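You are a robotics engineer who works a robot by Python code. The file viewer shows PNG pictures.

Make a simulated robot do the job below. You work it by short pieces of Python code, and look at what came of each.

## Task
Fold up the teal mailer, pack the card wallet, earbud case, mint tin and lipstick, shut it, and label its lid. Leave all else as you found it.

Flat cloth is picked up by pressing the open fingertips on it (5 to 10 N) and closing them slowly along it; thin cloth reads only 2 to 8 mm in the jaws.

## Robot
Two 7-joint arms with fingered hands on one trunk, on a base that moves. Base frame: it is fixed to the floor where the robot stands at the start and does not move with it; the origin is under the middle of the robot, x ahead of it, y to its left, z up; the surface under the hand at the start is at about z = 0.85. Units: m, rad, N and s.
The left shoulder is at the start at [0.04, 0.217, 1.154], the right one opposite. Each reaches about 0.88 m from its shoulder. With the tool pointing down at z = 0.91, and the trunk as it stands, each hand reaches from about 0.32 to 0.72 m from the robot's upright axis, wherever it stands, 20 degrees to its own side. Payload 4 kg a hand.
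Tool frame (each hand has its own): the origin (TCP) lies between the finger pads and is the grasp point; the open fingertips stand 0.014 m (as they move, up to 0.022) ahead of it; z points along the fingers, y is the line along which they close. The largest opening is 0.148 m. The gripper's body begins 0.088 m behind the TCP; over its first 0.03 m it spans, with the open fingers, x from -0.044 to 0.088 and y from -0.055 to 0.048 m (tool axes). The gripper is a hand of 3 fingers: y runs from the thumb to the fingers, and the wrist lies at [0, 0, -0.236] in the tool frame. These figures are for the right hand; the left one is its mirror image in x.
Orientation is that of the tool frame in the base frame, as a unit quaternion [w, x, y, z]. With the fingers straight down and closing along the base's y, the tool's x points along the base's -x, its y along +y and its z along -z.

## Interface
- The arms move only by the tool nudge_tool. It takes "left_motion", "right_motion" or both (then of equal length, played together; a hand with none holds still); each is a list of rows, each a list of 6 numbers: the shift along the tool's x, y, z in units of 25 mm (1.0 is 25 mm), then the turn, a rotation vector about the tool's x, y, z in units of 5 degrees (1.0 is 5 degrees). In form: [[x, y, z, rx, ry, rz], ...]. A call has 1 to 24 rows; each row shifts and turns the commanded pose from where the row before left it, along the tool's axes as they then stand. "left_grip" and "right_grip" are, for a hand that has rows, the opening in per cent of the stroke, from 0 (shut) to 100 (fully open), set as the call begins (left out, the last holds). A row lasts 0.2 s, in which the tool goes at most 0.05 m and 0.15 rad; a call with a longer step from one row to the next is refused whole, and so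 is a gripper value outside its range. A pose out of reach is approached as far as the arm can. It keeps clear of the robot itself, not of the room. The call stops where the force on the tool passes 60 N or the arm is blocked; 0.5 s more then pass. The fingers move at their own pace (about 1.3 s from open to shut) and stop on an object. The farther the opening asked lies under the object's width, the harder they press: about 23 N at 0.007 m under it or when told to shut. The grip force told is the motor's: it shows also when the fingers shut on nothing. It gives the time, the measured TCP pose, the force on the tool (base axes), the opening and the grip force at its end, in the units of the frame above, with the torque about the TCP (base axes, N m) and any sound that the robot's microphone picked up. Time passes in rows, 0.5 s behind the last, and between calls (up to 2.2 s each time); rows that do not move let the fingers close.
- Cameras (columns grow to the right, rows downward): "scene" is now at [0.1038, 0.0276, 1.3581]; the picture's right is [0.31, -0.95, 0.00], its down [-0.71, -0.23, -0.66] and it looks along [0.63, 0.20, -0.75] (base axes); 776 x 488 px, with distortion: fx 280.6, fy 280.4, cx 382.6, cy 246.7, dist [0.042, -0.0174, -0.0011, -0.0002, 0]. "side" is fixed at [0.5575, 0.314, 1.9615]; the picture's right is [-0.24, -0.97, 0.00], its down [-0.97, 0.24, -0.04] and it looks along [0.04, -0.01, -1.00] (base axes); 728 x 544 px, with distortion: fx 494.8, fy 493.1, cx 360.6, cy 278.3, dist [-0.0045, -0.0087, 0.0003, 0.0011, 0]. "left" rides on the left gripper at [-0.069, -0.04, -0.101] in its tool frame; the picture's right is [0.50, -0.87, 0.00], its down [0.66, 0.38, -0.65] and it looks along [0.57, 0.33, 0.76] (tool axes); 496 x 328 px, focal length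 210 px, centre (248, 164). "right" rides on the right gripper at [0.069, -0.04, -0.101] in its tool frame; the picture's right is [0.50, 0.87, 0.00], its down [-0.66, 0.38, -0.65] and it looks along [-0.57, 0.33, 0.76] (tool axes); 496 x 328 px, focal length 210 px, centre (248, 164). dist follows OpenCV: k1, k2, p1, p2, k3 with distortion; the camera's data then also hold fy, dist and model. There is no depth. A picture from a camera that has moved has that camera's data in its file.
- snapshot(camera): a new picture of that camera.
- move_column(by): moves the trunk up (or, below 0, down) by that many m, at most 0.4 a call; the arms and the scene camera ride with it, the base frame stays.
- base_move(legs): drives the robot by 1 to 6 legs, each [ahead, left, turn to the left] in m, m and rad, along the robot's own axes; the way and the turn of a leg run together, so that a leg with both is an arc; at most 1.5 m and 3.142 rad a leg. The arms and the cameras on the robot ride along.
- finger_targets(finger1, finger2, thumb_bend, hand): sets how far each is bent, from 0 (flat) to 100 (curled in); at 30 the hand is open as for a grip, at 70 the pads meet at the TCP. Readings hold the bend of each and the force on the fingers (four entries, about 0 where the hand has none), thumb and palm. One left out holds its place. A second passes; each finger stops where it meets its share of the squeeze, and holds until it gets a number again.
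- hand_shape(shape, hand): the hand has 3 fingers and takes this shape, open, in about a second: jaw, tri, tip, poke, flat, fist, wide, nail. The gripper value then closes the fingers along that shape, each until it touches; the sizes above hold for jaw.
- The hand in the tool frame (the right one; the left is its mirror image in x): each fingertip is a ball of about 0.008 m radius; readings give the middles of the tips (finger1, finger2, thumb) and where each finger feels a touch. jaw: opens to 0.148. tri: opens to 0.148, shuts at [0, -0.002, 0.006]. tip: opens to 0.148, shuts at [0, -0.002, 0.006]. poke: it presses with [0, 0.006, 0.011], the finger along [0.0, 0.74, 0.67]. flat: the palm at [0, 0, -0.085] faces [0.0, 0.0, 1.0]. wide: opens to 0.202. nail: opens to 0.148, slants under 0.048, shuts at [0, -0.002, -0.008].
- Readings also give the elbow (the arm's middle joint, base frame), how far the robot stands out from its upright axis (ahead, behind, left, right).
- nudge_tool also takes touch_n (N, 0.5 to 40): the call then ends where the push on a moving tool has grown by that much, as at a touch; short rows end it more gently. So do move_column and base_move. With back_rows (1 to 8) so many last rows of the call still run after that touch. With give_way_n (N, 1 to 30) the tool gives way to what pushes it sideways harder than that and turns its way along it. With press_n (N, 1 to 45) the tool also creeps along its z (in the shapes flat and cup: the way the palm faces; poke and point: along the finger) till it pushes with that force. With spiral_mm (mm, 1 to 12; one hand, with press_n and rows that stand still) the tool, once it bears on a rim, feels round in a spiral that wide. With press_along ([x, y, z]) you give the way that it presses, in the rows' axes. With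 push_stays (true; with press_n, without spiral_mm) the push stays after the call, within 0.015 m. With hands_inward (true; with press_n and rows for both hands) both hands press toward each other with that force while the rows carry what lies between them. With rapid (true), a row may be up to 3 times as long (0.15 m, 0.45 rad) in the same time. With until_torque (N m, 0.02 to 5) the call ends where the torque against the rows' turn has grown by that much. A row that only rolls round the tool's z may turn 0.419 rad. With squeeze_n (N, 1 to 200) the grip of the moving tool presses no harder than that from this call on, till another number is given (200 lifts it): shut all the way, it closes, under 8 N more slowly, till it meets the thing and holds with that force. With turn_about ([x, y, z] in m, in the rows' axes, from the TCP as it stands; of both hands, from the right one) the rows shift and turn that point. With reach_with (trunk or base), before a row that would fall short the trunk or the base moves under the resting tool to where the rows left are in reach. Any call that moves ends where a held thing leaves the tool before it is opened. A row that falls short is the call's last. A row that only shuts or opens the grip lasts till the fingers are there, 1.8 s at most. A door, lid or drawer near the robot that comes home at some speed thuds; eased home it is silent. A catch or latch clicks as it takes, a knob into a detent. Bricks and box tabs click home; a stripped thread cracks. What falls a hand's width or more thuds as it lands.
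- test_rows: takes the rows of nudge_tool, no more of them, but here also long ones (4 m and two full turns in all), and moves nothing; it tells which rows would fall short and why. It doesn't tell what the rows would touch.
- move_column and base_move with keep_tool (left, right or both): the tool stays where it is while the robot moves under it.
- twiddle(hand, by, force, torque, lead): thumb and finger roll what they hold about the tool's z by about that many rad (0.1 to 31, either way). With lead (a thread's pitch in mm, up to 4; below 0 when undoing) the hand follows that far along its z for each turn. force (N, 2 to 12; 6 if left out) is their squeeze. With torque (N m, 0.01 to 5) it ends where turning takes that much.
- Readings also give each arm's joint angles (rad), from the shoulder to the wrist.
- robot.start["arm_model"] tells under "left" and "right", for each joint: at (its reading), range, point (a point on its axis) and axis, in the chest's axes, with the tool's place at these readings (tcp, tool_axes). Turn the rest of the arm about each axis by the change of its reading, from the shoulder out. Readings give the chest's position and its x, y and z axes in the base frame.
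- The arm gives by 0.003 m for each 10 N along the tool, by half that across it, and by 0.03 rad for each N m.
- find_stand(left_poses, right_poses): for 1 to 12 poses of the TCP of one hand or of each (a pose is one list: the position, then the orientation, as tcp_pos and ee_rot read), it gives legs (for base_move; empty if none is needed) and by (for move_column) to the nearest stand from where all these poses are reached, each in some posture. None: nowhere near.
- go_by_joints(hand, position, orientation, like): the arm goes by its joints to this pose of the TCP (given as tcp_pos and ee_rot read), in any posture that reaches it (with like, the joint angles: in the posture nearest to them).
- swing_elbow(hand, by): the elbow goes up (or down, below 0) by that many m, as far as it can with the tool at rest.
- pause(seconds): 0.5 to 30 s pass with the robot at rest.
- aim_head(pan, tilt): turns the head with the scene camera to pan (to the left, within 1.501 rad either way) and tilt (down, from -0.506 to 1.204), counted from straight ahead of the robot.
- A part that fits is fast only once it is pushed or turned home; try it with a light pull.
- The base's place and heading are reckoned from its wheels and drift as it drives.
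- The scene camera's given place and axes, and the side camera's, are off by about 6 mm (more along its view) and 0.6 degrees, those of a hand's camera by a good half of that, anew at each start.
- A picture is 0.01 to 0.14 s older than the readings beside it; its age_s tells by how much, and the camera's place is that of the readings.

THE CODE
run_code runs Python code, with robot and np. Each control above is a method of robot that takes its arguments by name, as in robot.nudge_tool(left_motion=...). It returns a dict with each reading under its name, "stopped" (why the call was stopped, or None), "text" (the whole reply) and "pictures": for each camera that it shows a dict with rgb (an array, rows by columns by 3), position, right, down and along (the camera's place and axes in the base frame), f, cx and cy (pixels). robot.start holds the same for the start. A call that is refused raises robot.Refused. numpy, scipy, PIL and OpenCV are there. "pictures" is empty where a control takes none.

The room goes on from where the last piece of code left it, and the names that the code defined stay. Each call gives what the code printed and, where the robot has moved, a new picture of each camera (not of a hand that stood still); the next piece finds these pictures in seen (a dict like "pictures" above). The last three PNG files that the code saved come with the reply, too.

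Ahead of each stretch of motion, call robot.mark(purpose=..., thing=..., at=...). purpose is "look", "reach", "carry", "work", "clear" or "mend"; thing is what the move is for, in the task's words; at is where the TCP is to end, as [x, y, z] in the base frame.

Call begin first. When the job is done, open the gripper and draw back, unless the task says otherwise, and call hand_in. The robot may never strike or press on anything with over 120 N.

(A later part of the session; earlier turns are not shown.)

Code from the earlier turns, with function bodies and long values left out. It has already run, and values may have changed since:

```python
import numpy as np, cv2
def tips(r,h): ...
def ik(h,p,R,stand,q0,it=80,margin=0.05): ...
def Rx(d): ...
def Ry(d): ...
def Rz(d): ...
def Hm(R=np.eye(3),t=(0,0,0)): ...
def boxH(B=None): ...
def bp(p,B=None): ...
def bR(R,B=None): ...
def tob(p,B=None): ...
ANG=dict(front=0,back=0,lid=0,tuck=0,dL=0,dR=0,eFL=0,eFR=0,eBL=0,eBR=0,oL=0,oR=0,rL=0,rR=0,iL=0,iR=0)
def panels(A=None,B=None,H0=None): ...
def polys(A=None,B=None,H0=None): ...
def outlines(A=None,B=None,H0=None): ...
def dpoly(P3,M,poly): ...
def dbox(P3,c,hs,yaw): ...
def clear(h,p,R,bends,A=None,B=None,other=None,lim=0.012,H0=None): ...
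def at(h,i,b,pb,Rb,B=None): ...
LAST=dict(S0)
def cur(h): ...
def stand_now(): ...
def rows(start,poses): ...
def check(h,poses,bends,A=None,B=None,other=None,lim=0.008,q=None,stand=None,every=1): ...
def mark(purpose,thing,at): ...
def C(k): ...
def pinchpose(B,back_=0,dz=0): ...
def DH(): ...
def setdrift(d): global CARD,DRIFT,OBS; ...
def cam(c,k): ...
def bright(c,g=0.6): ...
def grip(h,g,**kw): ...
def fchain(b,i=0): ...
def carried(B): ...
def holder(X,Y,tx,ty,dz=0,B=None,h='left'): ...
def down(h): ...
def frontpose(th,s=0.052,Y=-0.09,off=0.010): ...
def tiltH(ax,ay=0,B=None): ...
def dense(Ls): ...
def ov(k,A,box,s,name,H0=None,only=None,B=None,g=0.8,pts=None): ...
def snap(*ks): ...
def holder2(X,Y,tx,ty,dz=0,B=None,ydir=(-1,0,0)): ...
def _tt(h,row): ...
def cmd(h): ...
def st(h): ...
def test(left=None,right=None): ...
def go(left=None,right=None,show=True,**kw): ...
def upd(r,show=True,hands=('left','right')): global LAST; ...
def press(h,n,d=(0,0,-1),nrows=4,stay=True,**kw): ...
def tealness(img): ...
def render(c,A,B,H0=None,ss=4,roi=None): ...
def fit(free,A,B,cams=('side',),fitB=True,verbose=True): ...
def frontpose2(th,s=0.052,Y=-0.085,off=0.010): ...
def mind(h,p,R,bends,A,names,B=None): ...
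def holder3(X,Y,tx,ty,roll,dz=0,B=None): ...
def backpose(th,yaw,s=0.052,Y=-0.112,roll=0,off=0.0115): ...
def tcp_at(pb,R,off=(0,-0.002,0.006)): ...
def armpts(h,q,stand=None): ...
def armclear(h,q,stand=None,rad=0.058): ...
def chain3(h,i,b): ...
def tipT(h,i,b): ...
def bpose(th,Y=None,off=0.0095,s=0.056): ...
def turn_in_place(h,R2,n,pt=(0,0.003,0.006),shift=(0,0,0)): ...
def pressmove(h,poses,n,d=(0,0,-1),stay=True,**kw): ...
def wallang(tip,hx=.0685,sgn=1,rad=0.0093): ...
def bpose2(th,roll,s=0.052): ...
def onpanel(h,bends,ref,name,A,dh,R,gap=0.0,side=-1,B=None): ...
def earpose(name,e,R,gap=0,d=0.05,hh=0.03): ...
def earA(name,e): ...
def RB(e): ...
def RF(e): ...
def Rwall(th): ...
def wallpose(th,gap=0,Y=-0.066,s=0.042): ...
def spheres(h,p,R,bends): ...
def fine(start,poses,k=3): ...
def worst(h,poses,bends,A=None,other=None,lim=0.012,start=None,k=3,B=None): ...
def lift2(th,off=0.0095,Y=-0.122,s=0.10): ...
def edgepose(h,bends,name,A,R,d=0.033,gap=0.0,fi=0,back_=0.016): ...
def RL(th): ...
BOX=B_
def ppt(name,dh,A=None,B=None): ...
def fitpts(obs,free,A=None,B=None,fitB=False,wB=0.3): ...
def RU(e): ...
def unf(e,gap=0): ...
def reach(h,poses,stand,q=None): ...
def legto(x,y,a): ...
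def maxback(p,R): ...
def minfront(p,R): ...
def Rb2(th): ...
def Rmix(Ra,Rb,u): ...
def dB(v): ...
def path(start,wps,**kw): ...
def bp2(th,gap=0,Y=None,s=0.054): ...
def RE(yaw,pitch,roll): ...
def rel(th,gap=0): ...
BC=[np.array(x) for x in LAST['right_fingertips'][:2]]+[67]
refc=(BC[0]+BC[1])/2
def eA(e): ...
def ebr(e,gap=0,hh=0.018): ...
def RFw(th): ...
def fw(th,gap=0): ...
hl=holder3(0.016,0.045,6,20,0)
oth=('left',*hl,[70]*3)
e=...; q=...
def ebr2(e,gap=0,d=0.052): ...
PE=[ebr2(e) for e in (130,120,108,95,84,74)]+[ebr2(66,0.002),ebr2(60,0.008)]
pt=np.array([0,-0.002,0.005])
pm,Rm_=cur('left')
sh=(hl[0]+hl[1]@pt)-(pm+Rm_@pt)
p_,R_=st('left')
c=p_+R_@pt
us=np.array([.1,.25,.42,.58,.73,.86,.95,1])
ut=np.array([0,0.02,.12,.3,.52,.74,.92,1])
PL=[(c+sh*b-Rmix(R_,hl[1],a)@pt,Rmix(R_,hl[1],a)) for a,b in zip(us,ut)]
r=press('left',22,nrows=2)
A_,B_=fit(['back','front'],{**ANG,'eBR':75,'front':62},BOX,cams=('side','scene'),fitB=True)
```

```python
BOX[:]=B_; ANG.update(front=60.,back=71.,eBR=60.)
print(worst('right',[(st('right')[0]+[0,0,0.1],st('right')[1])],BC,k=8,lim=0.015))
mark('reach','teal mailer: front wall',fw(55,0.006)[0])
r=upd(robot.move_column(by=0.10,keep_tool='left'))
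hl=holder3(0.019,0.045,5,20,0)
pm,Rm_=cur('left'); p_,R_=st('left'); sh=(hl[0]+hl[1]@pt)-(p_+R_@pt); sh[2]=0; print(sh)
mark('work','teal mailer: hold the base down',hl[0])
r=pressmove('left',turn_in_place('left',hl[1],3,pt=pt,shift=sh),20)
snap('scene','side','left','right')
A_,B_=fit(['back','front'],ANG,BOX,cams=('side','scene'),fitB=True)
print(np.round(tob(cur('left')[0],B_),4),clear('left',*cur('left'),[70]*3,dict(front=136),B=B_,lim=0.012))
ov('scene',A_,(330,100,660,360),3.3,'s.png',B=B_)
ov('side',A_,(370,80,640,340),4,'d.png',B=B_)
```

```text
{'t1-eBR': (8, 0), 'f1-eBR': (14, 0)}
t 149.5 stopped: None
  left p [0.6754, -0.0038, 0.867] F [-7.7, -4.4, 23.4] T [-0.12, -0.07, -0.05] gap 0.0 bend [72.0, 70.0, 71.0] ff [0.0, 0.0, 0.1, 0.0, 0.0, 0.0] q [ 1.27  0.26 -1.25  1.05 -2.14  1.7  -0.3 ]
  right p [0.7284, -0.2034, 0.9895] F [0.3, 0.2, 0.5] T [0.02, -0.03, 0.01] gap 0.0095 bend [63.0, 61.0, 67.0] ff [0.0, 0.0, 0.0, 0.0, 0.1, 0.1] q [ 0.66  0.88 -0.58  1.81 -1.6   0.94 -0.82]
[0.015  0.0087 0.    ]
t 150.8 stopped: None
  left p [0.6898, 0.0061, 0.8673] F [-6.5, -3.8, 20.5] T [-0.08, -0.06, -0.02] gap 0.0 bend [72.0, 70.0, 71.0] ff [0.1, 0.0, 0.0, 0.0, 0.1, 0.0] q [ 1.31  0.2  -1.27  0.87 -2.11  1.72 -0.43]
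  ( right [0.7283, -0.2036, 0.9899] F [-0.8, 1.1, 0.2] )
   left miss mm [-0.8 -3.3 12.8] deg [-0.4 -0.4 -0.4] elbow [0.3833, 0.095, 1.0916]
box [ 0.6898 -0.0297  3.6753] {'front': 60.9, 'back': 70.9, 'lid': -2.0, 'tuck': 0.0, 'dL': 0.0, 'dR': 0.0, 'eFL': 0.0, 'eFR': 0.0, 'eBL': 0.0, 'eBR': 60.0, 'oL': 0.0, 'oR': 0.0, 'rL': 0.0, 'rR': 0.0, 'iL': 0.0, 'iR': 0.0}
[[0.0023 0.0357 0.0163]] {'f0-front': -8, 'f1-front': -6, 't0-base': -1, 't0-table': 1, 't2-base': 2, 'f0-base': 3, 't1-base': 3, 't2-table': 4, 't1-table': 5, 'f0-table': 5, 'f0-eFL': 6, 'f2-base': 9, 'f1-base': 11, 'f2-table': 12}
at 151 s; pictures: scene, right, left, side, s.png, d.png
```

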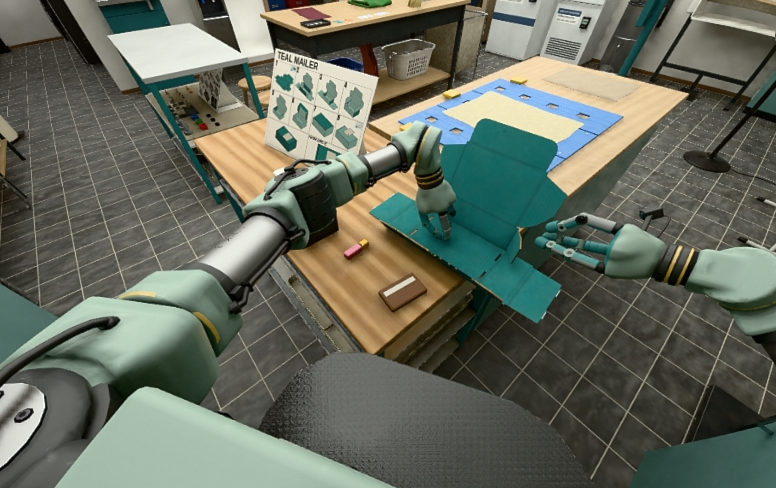

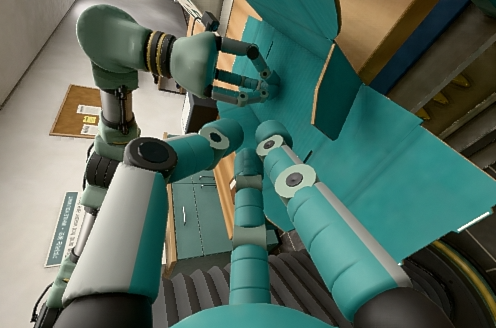

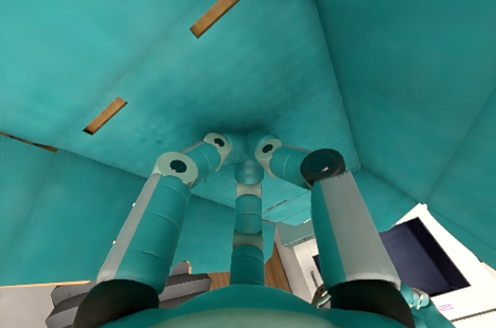

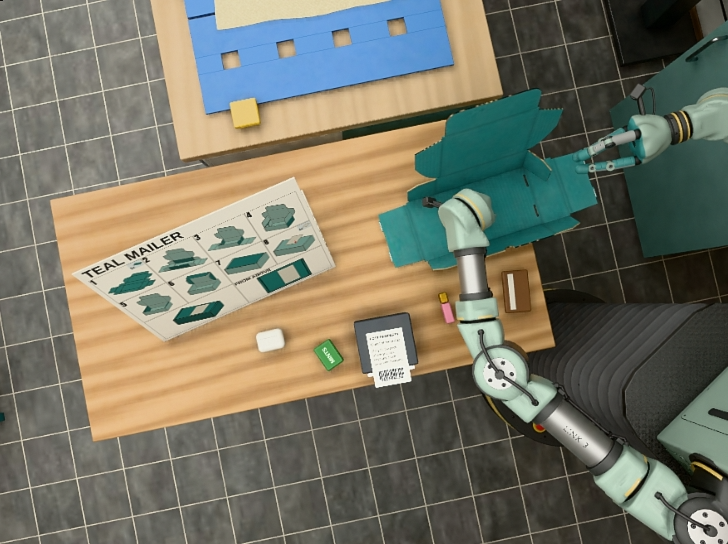

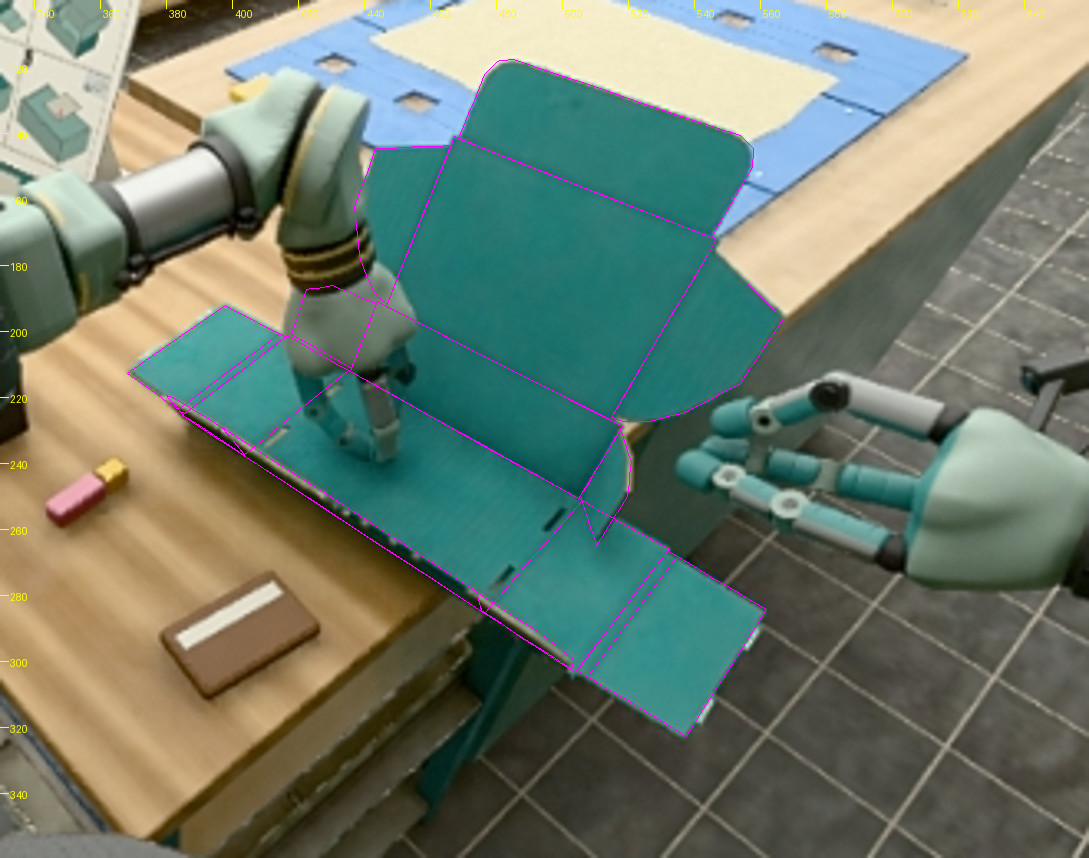

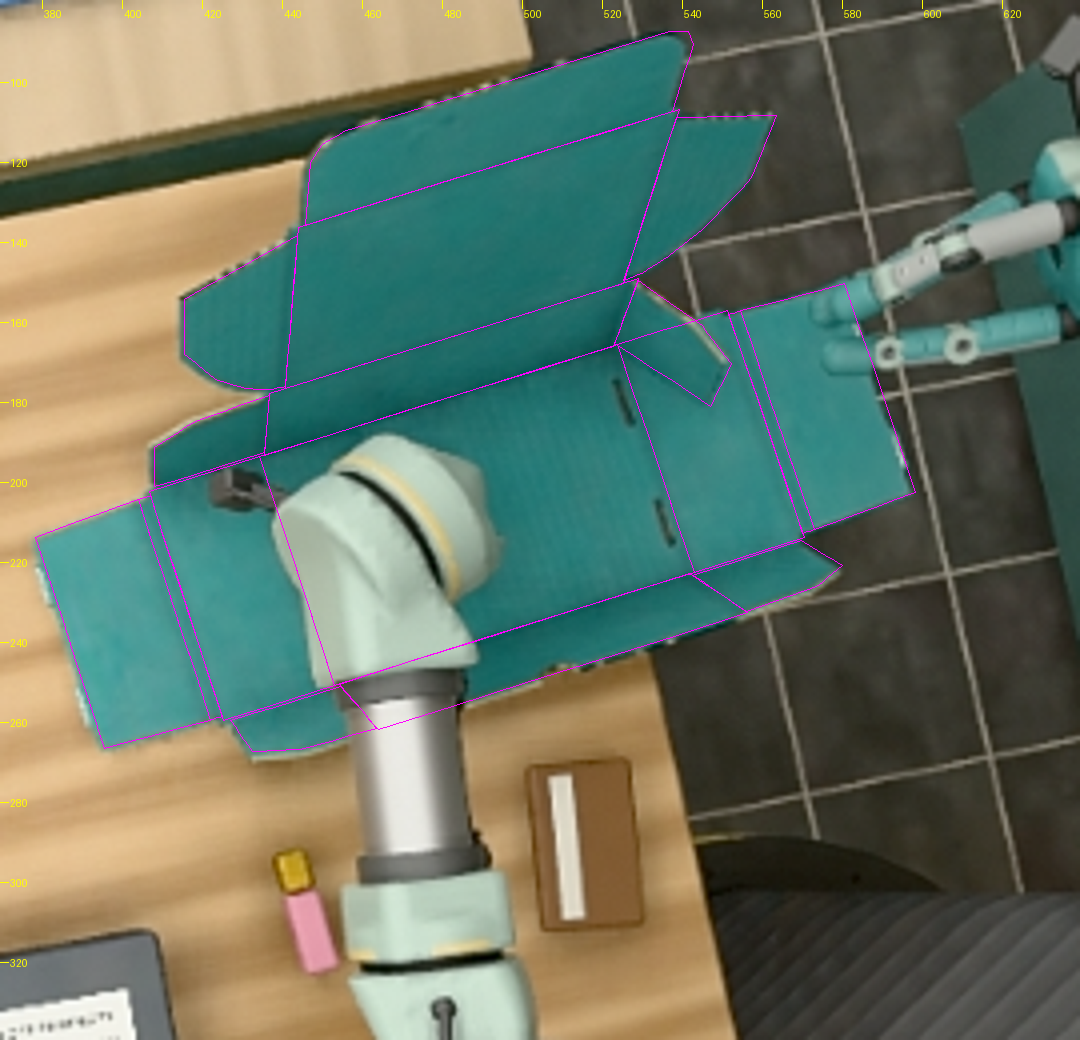

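```python
BOX[:]=B_; ANG.update(front=60.,back=71.,eBR=60.)
p_,R_=st('left'); sh=np.array([-0.024,0.037,0])
PL=path((p_,R_),[(p_+sh,R_)],n=4)
print(test(left=PL))
mark('carry','teal mailer',cur('left')[0]+sh)
r=pressmove('left',PL,17)
snap('scene','side','left')
A_,B_=fit(['back','front'],ANG,[BOX[0]-0.02,BOX[1]+0.035,BOX[2]],cams=('side','scene'),fitB=True)
print(np.round(tob(cur('left')[0],B_),4))
ov('side',A_,(350,80,620,340),4,'d.png',B=B_)
```

```text
True
t 152.1 stopped: None
  left p [0.6707, 0.0419, 0.8673] F [3.8, -5.5, 15.8] T [-0.1, -0.23, -0.06] gap 0.0 bend [72.0, 71.0, 70.0] ff [0.0, 0.0, 0.0, 0.0, 41.6, 0.0] q [ 1.31  0.3  -1.28  0.95 -2.09  1.72 -0.46]
  ( right [0.7301, -0.2032, 0.9888] F [0.0, 0.1, -0.8] )
   left miss mm [ 4.1 -4.5 11.1] deg [-0.2 -0.9 -0.5] elbow [0.3596, 0.1249, 1.0939]
box [0.6758 0.0031 3.635 ] {'front': 60.2, 'back': 71.1, 'lid': -2.0, 'tuck': 0.0, 'dL': 0.0, 'dR': 0.0, 'eFL': 0.0, 'eFR': 0.0, 'eBL': 0.0, 'eBR': 60.0, 'oL': 0.0, 'oR': 0.0, 'rL': 0.0, 'rR': 0.0, 'iL': 0.0, 'iR': 0.0}
[[-0.0026  0.039   0.0163]]
at 152 s; pictures: scene, left, side, d.png
```

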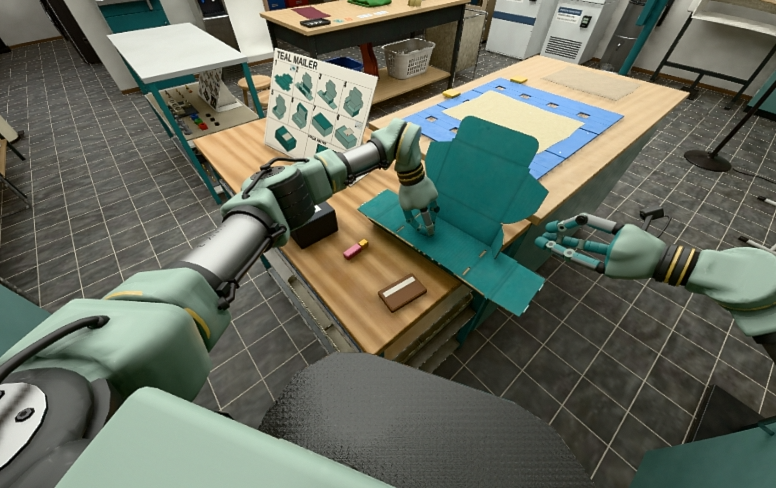

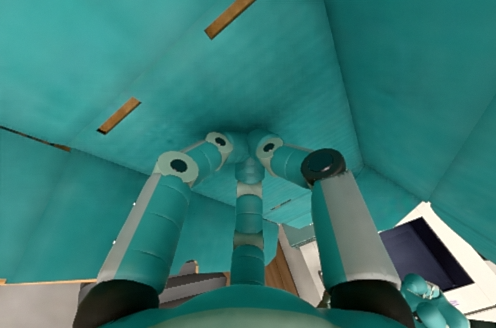

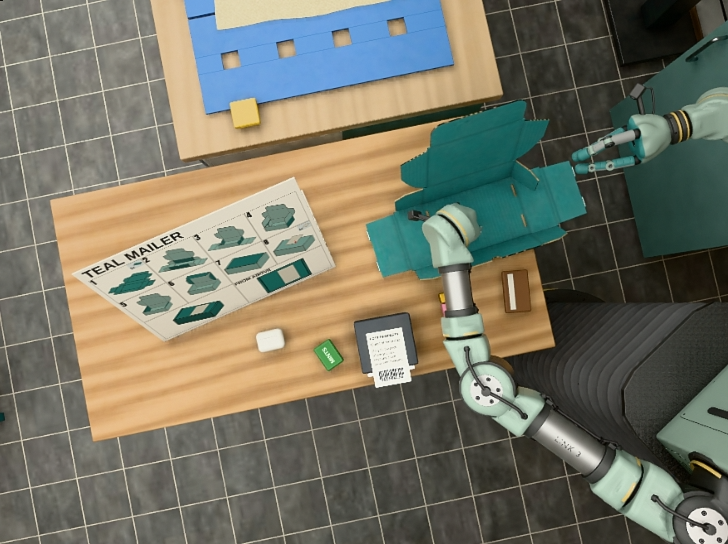

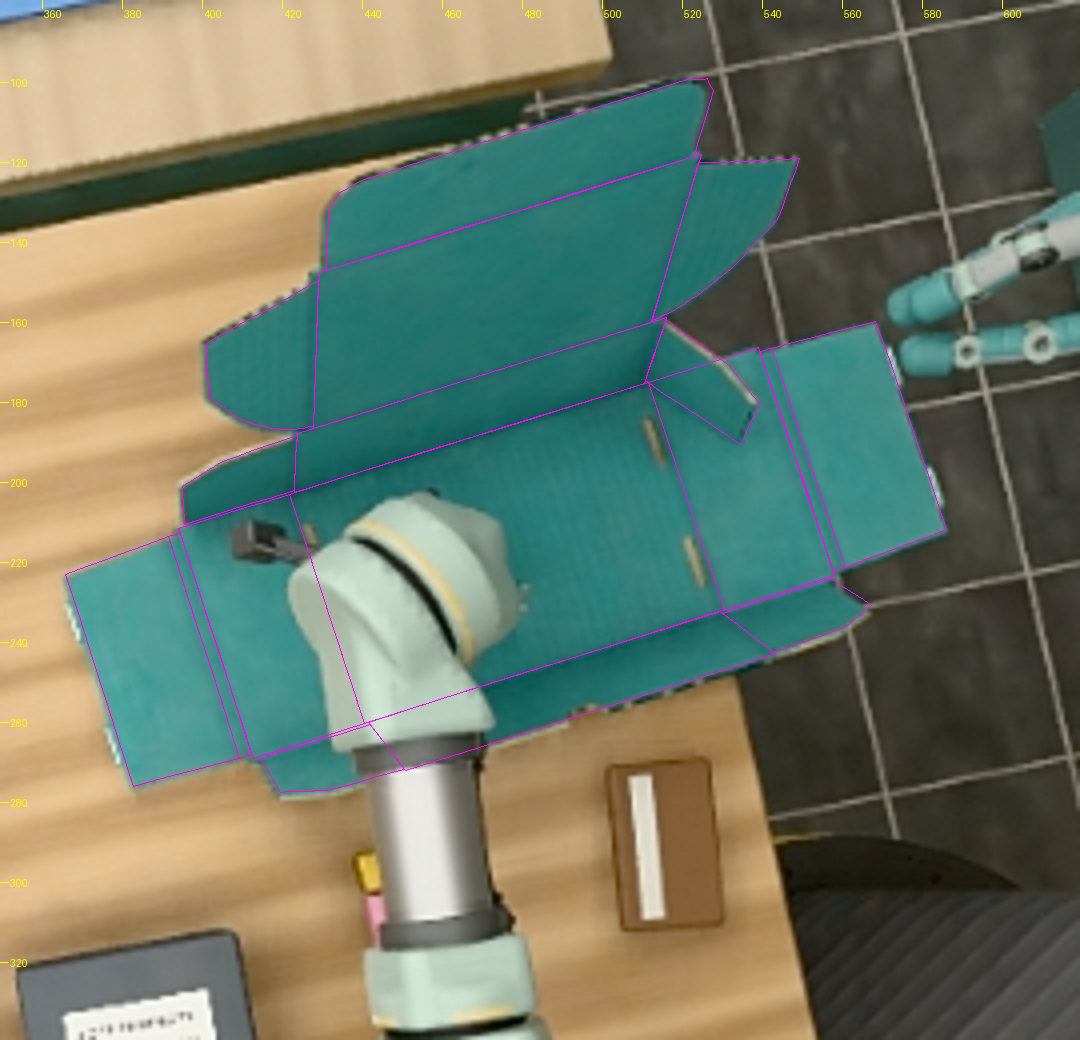

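```python
BOX[:]=[B_[0]-0.002,B_[1]+0.002,B_[2]]
hl=holder3(0.020,0.042,5,20,0,dz=0.001)
print(clear('left',*hl,[70]*3,dict(front=136),lim=0.014))
pl,Rl=st('left'); pc=cur('left')[0]
up1=(np.r_[pc[:2],pc[2]+0.004],Rl)
PL=[(np.r_[pc[:2],pl[2]+0.006],Rl),up1]+path(up1,[(hl[0]+[0,0,0.005],hl[1]),hl],n=4)
pre=fw(58,0.010)
w1=(bp([-0.06,-0.19,0.135]),Rmix(st('right')[1],pre[1],0.5))
w2=(pre[0]+dB([-0.022,-0.03,0.045]),pre[1])
PR=path(st('right'),[w1,w2,pre],step=0.036)
print(len(PR),worst('right',PR,BC,lim=0.015),test(left=PL,right=PR))
```

```text
{'t0-base': 2, 't0-table': 4, 't2-base': 5, 'f0-base': 6, 't1-base': 6, 't2-table': 7, 'f0-table': 8, 't1-table': 8, 'f0-front': 10, 'f1-front': 10, 'f2-base': 12, 'f0-eFL': 13, 'f1-base': 14}
10 {'f1-wallet': (6, 9), 'f0-table': (6, 9), 't0-table': (6, 9), 't1-wallet': (8, 9), 't1-table': (10, 9), 'f1-table': (10, 9), 't2-front': (12, 9), 'f2-front': (12, 9), 'f2-eFR': (13, 9)} True
at 152 s; pictures: scene, side
```

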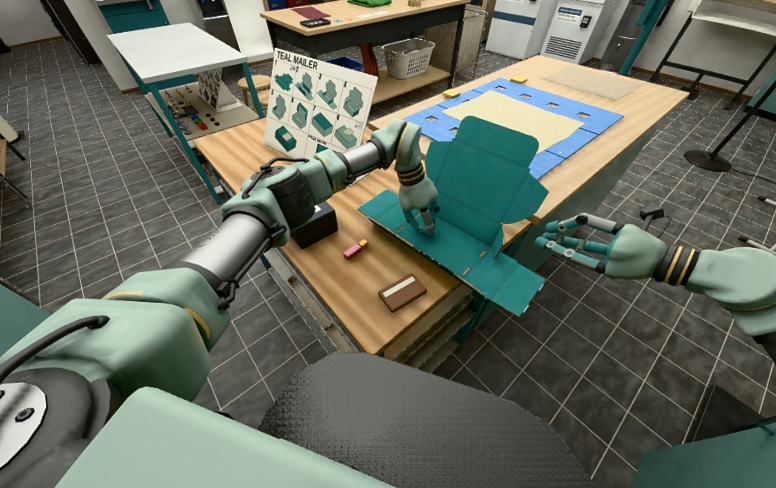

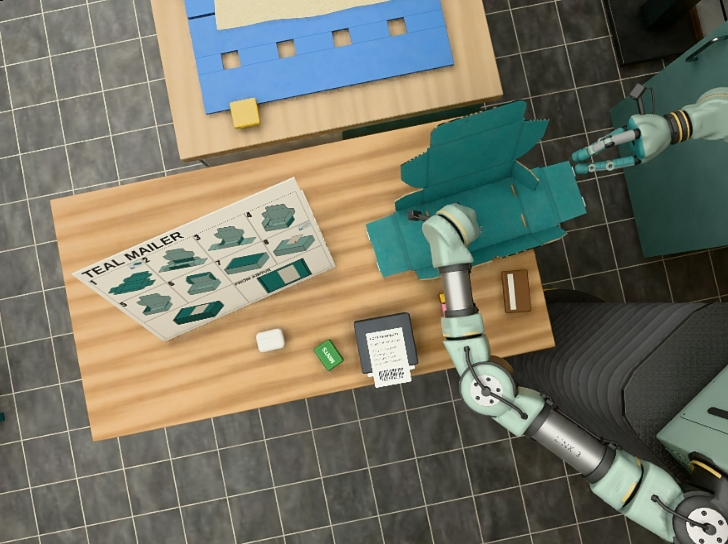

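```python
def RFw(th): return RE(np.interp(th,[57,90,135],[-24,-22,-12]),np.interp(th,[57,90,135],[10,13,24]),np.interp(th,[57,90,135],[-222,-205,-190]))
def fw(th,gap=0):
    return onpanel('right',BC,BC[0],'front',dict(front=th),(np.interp(th,[57,90],[0.05,0.053]),0.085),RFw(th),gap)
oth=('left',*hl,[70]*3); q=np.array(LAST['right_joint angles'])
for th in (57,70,85,100,120,135,150):
    p,R=fw(th); A=dict(front=th); M,_=panels(A)['front']; tp=np.array([p+R@tipT('right',i,BC[i]) for i in range(3)]); loc=(tp-M[:3,3])@M[:3,:3]
    q,e=ik('right',p,R,stand_now(),q)
    print(th,np.round(tob(p),3),round(e,3),np.round(q,2),np.round(loc*1000).astype(int).tolist(),{k:v for k,v in clear('right',p,R,BC,A,other=oth,lim=0.016).items() if 'front' not in k})
pre=fw(59,0.008)
w1=(bp([-0.06,-0.19,0.135]),Rmix(st('right')[1],pre[1],0.5))
w2=(pre[0]+dB([-0.015,-0.03,0.04]),Rmix(st('right')[1],pre[1],0.92))
PR=path(st('right'),[w1,w2,pre],step=0.036)
print(len(PR),worst('right',PR,BC,lim=0.02),test(left=PL,right=PR))
```

```text
57 [[-0.119 -0.093  0.042]] 0.0 [-0.09 -0.01 -0.26  2.21 -2.81  1.01 -1.54] [[50, 85, -10], [47, 79, -31], [72, 83, -19]] {'f0-eFR': -1, 't0-eFR': 12, 't1-table': 15, 'f1-table': 15}
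70 [[-0.109 -0.093  0.052]] 0.002 [-0.06 -0.12 -0.14  2.22 -2.81  1.2  -1.6 ] [[51, 85, -9], [46, 79, -30], [72, 83, -22]] {'f0-eFR': 1, 't0-eFR': 12}
85 [[-0.096 -0.093  0.06 ]] 0.004 [ 0.01 -0.01 -0.19  2.21 -2.81  1.19 -1.33] [[53, 85, -9], [44, 78, -29], [72, 83, -24]] {'f0-eFR': 2, 't0-eFR': 12}
100 [[-0.081 -0.093  0.064]] 0.002 [ 0.13  0.16 -0.3   2.19 -2.81  1.18 -1.02] [[53, 85, -9], [42, 79, -28], [70, 83, -27]] {'f0-eFR': 3, 't0-eFR': 12}
120 [[-0.061 -0.093  0.062]] 0.0 [ 0.25  0.2  -0.29  2.12 -2.76  1.33 -0.97] [[53, 85, -9], [38, 80, -25], [65, 83, -30]] {'f0-eFR': 3, 't0-eFR': 12}
135 [[-0.047 -0.093  0.057]] 0.0 [ 0.32  0.22 -0.29  2.05 -2.71  1.41 -0.95] [[53, 85, -9], [35, 81, -22], [62, 82, -32]] {'f0-eFR': 4, 't0-eFR': 12}
150 [[-0.037 -0.093  0.048]] 0.0 [ 0.32  0.22 -0.28  2.   -2.68  1.38 -0.98] [[53, 85, -9], [33, 81, -17], [55, 82, -33]] {'f0-eFR': 5, 't0-eFR': 12, 'f1-eFR': 16}
10 {'t0-front': (9, 8), 'f0-front': (9, 8), 'f0-eFR': (9, 9), 't0-eFR': (11, 8), 't1-wallet': (13, 9), 'f1-wallet': (13, 9), 't1-table': (13, 9), 'f1-table': (13, 9)} True
at 152 s; pictures: scene, side
```

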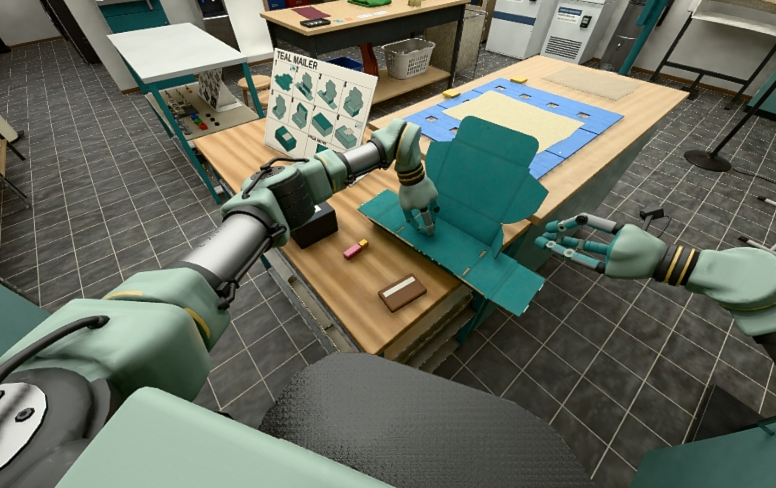

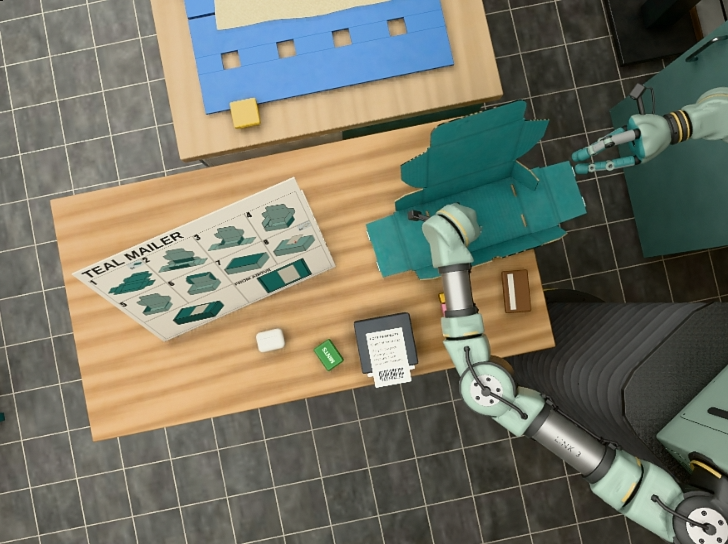

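```python
mark('reach','teal mailer: front wall',pre[0])
r=go(left=PL,right=PR)
mark('work','teal mailer: hold the base down',hl[0])
r=press('left',22,nrows=6)
snap('scene','side','left','right')
A_,B_=fit(['back','front'],ANG,BOX,cams=('side','scene'),fitB=True)
print(np.round(tob(cur('left')[0],B_),4),clear('left',*cur('left'),[70]*3,dict(front=136),B=B_,lim=0.012))
ov('side',A_,(350,80,620,340),4,'d.png',B=B_)
ov('right',A_,(0,0,496,328),2.2,'r.png',B=B_)
```

```text
t 157.8 stopped: None
  left p [0.6901, 0.0494, 0.8694] F [-0.2, -0.2, 0.5] T [0.01, 0.01, -0.02] gap 0.0 bend [72.0, 71.0, 70.0] ff [0.0, 0.0, 0.1, 0.0, 0.1, 0.0] q [ 1.34  0.2  -1.3   0.74 -2.08  1.74 -0.58]
  right p [0.5589, -0.0964, 0.8888] F [-0.2, 0.4, -0.1] T [0.0, -0.02, 0.0] gap 0.0095 bend [63.0, 61.0, 67.0] ff [0.1, 0.1, 0.1, 0.0, 0.1, 0.0] q [ 0.9   0.66 -1.74  2.21 -0.36 -1.08 -1.98]
   left miss mm [-0.  -0.8 -0.8] deg [ 0.2  0.2 -0. ] elbow [0.3832, 0.1002, 1.1085]
   right miss mm [ 3.4 -1.1 -1.6] deg [-0.2  0.2 -0.1] elbow [0.6039, -0.5578, 0.9865]
t 159.2 stopped: None
  left p [0.6906, 0.0484, 0.867] F [-2.6, 0.2, 22.9] T [-0.01, -0.13, -0.01] gap 0.0 bend [72.0, 70.0, 71.0] ff [0.0, 0.0, 0.0, 0.0, 48.8, 0.0] q [ 1.34  0.2  -1.29  0.71 -2.08  1.72 -0.6 ]
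  ( right [0.5575, -0.097, 0.8892] F [0.6, -0.7, 0.7] )
box [0.6752 0.0039 3.6527] {'front': 60.3, 'back': 71.1, 'lid': -2.0, 'tuck': 0.0, 'dL': 0.0, 'dR': 0.0, 'eFL': 0.0, 'eFR': 0.0, 'eBL': 0.0, 'eBR': 60.0, 'oL': 0.0, 'oR': 0.0, 'rL': 0.0, 'rR': 0.0, 'iL': 0.0, 'iR': 0.0}
[[0.0182 0.0435 0.016 ]] {'t0-base': -2, 't0-table': 0, 'f0-base': 2, 't2-base': 2, 't1-base': 2, 't1-table': 4, 't2-table': 4, 'f0-table': 4, 'f0-front': 7, 'f1-front': 7, 'f2-base': 9, 'f1-base': 10, 'f0-eFL': 11, 'f2-table': 11}
at 159 s; pictures: scene, right, left, side, d.png, r.png
```

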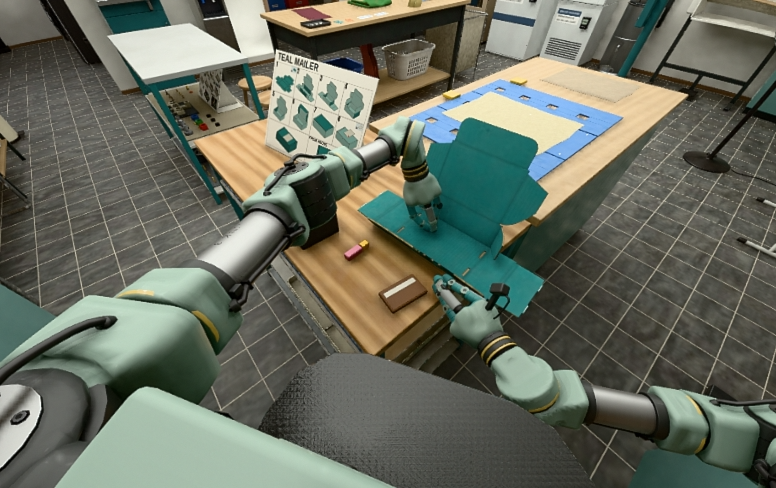

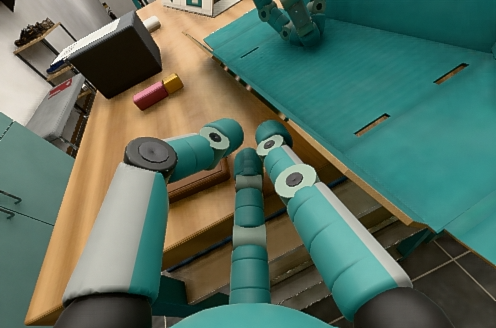

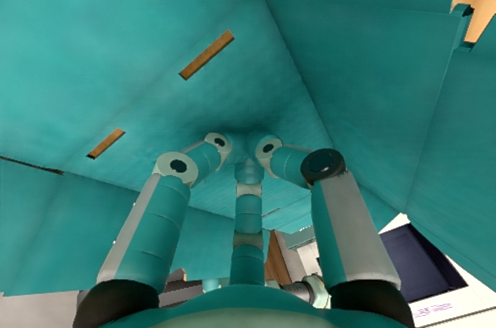

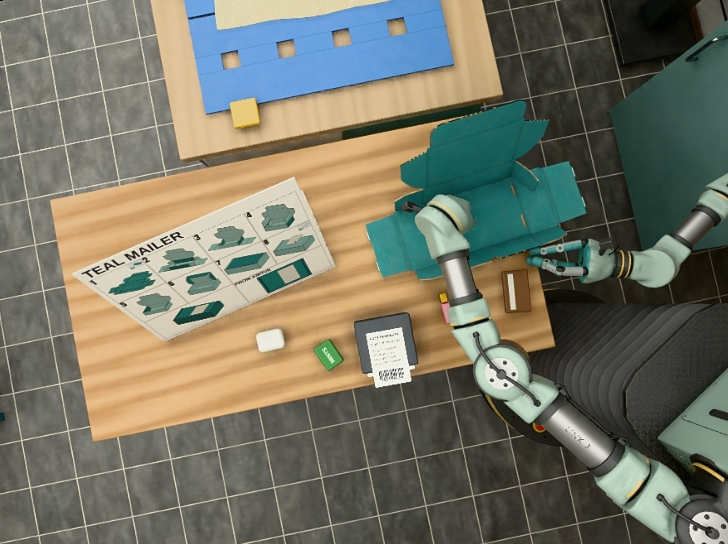

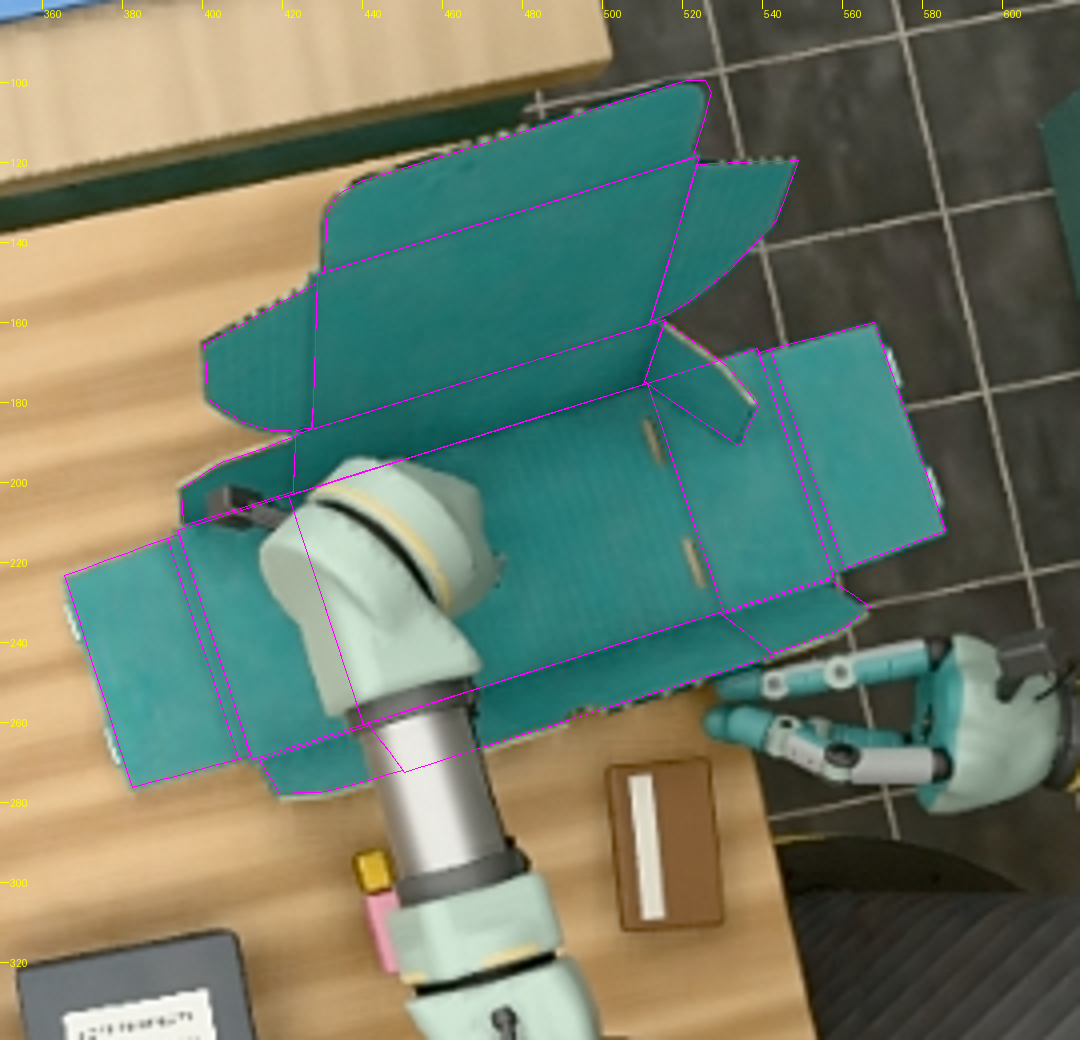

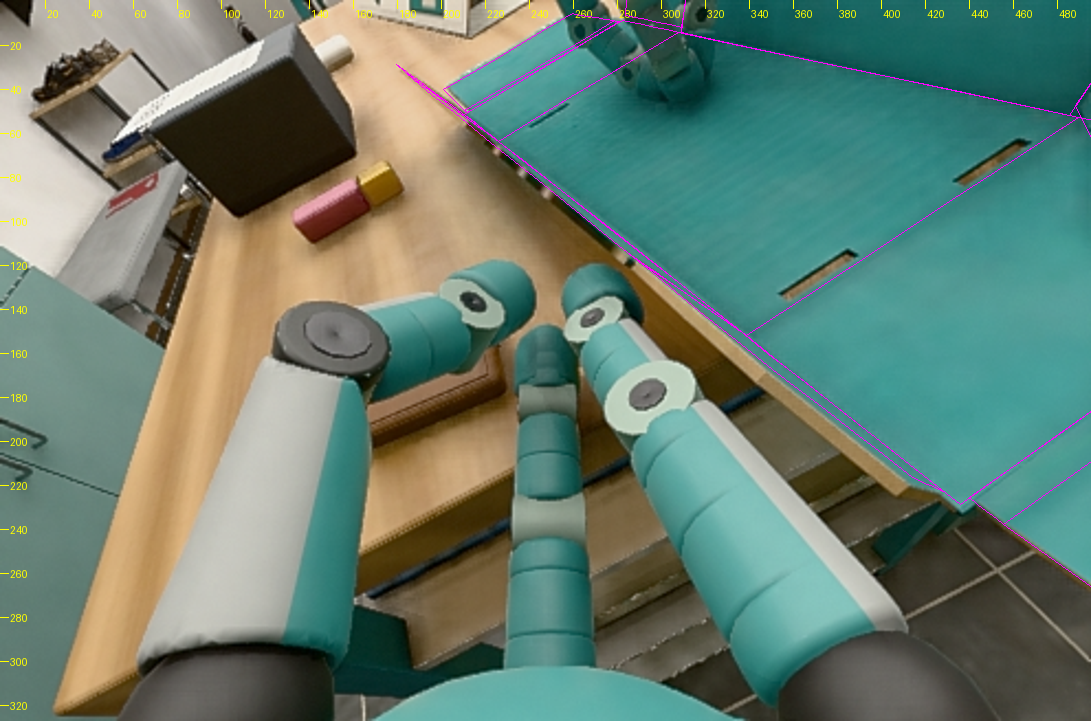

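```python
BOX[:]=B_
T=[60,66,75,85,95,105,114,122,128,132]
P=[fw(t) for t in T]
print(test(right=P))
mark('work','teal mailer: front wall',fw(145)[0])
r=go(right=P)
f=[r['right_finger forces'][:2]]
r=upd(robot.pause(seconds=3),hands=['right']); print(r['right_fingertips'])
snap('scene','side','left','right')
tp=np.array([np.ravel(tob(t)) for t in tips(LAST,'right')]); print(tp,wallang(tp[0],sgn=-1))
ov('side',dict(front=128),(350,80,620,340),4,'d.png')
ov('right',dict(front=128),(0,0,496,328),2.2,'r.png')
```

```text
True
t 161.8 stopped: None
  ( left [0.6907, 0.0485, 0.867] F [-2.9, -1.1, 21.1] )
  right p [0.6285, -0.0927, 0.9125] F [-2.5, 0.8, 1.3] T [0.02, 0.05, 0.05] gap 0.0072 bend [65.0, 61.0, 67.0] ff [2.7, 0.0, 0.0, 0.0, 0.0, 0.0] q [ 1.25  0.77 -1.77  2.07  0.11 -0.53 -1.87]
   right miss mm [-2.7 -0.7  3. ] deg [0.3 0.1 0.2] elbow [0.6488, -0.57, 1.0889]
t 164.8 stopped: None
  ( left [0.6907, 0.0485, 0.867] F [-2.6, -0.6, 22.3] )
  right p [0.6287, -0.0927, 0.9125] F [-3.1, 0.8, 0.5] T [0.02, 0.03, 0.03] gap 0.0072 bend [65.0, 61.0, 67.0] ff [2.5, 0.0, 0.0, 0.0, 0.0, 0.0] q [ 1.25  0.77 -1.78  2.07  0.12 -0.53 -1.87]
[[0.0028, 0.0075, 0.0119], [-0.0156, 0.008, 0.0149], [0.0002, -0.0132, 0.0067]]
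[[-0.0467 -0.0862  0.0505]
 [-0.064  -0.0812  0.0457]
 [-0.0524 -0.0819  0.0708]] (np.float64(27.517970575652317), np.float64(0.12542223338046532))
at 165 s; pictures: scene, right, side, d.png, r.png
```

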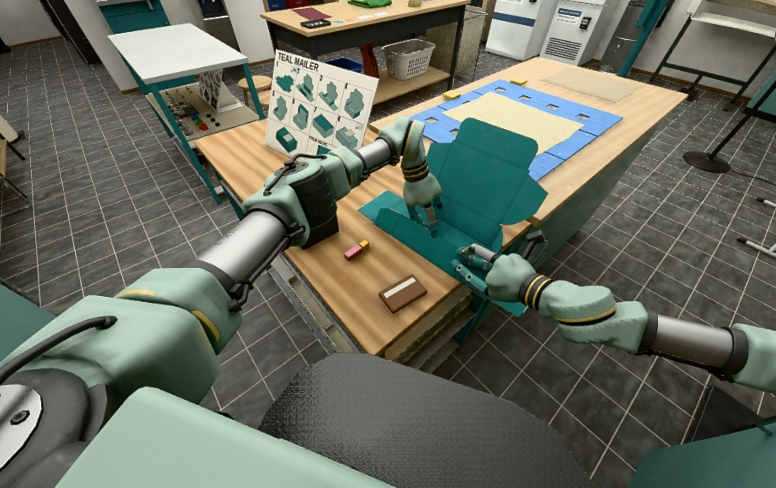

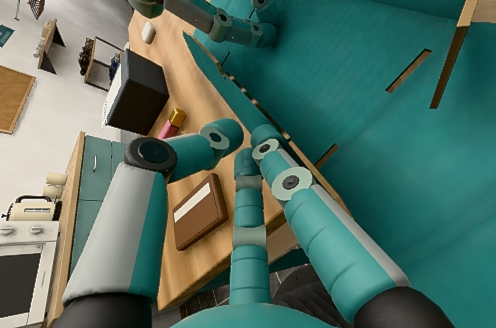

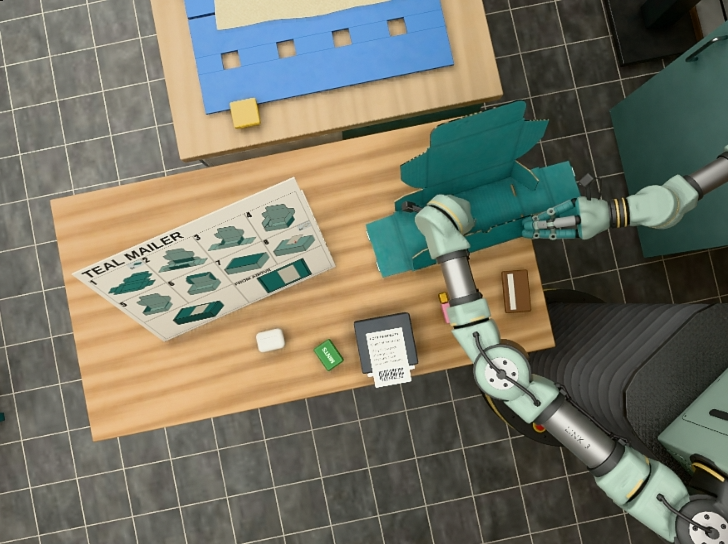

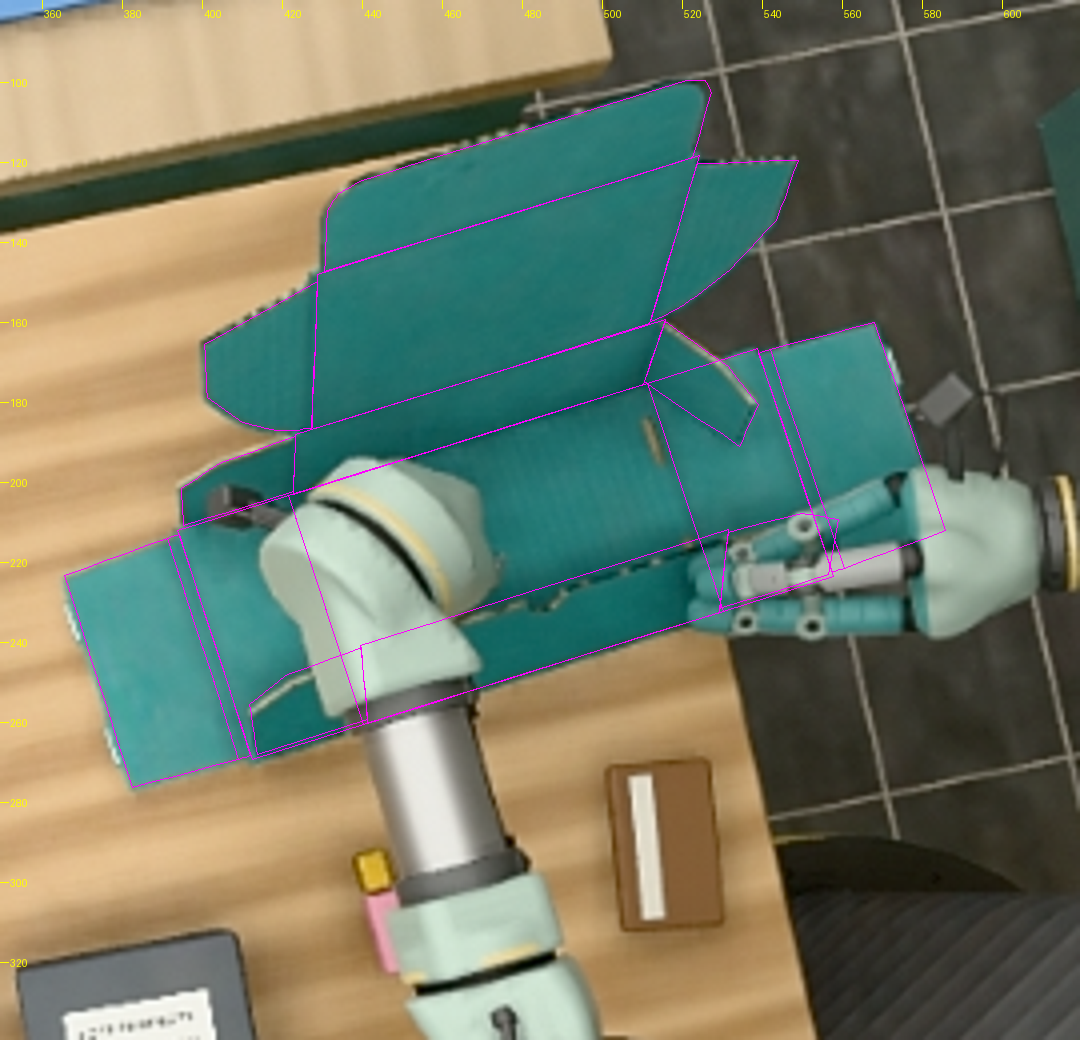

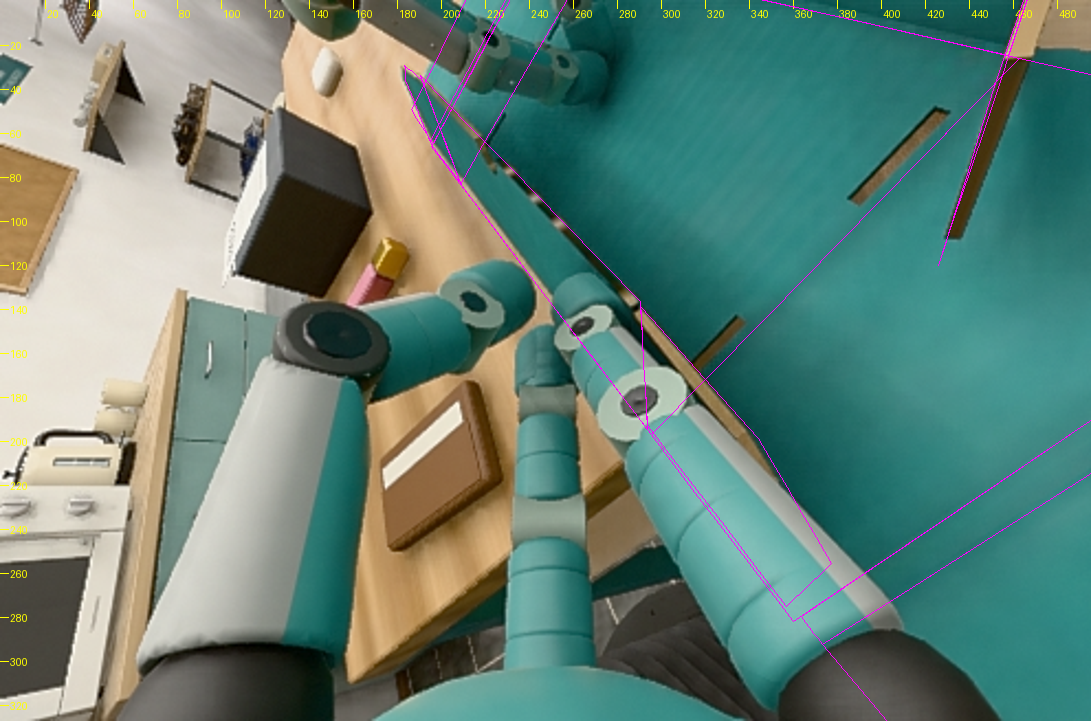

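```python
def fang(t):
    t=np.ravel(tob(t)); v=np.array([t[0]+0.0685,t[2]-0.0008]); return 180-np.degrees(np.arctan2(v[1],v[0]))+np.degrees(np.arcsin(.0093/np.linalg.norm(v)))
P=[fw(t) for t in (137,141,145,149,153,157,160)]
r=go(right=P,touch_n=6)
print(fang(tips(LAST,'right')[0]))
r=upd(robot.pause(seconds=4),hands=['right']); print(r['right_fingertips'],fang(tips(LAST,'right')[0]))
snap('side')
ov('side',dict(front=136),(350,80,620,340),4,'d.png')
```

```text
t 166.7 stopped: stopped in row 7 (right hand): the force on the tool changed by as much as was asked; the commanded pose now lies on the row's line, as far along as the tool got
  ( left [0.6907, 0.0485, 0.867] F [-2.2, -0.3, 20.6] )
  right p [0.6412, -0.0924, 0.9035] F [-4.2, -1.4, 2.4] T [-0.04, 0.07, -0.02] gap 0.0038 bend [68.0, 61.0, 67.0] ff [4.0, 0.1, 0.1, 0.0, 0.0, 0.1] q [ 1.26  0.77 -1.79  2.    0.11 -0.46 -1.88]
   right miss mm [-8.3 -1.7 12.5] deg [0.4 0.3 0.1] elbow [0.6505, -0.5672, 1.0885]
135.3659768336149
t 170.7 stopped: None
  ( left [0.6907, 0.0485, 0.867] F [-2.4, -0.5, 21.7] )
  right p [0.641, -0.0923, 0.9038] F [-4.1, -0.2, 1.3] T [-0.01, 0.04, 0.02] gap 0.0045 bend [67.0, 61.0, 67.0] ff [3.8, 0.0, 0.1, 0.1, 0.0, 0.1] q [ 1.27  0.77 -1.79  2.    0.12 -0.45 -1.88]
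[[0.0011, 0.0048, 0.0114], [-0.0156, 0.008, 0.0149], [0.0002, -0.0132, 0.0067]] 136.35052500522113
at 171 s; pictures: scene, right, side, d.png
```

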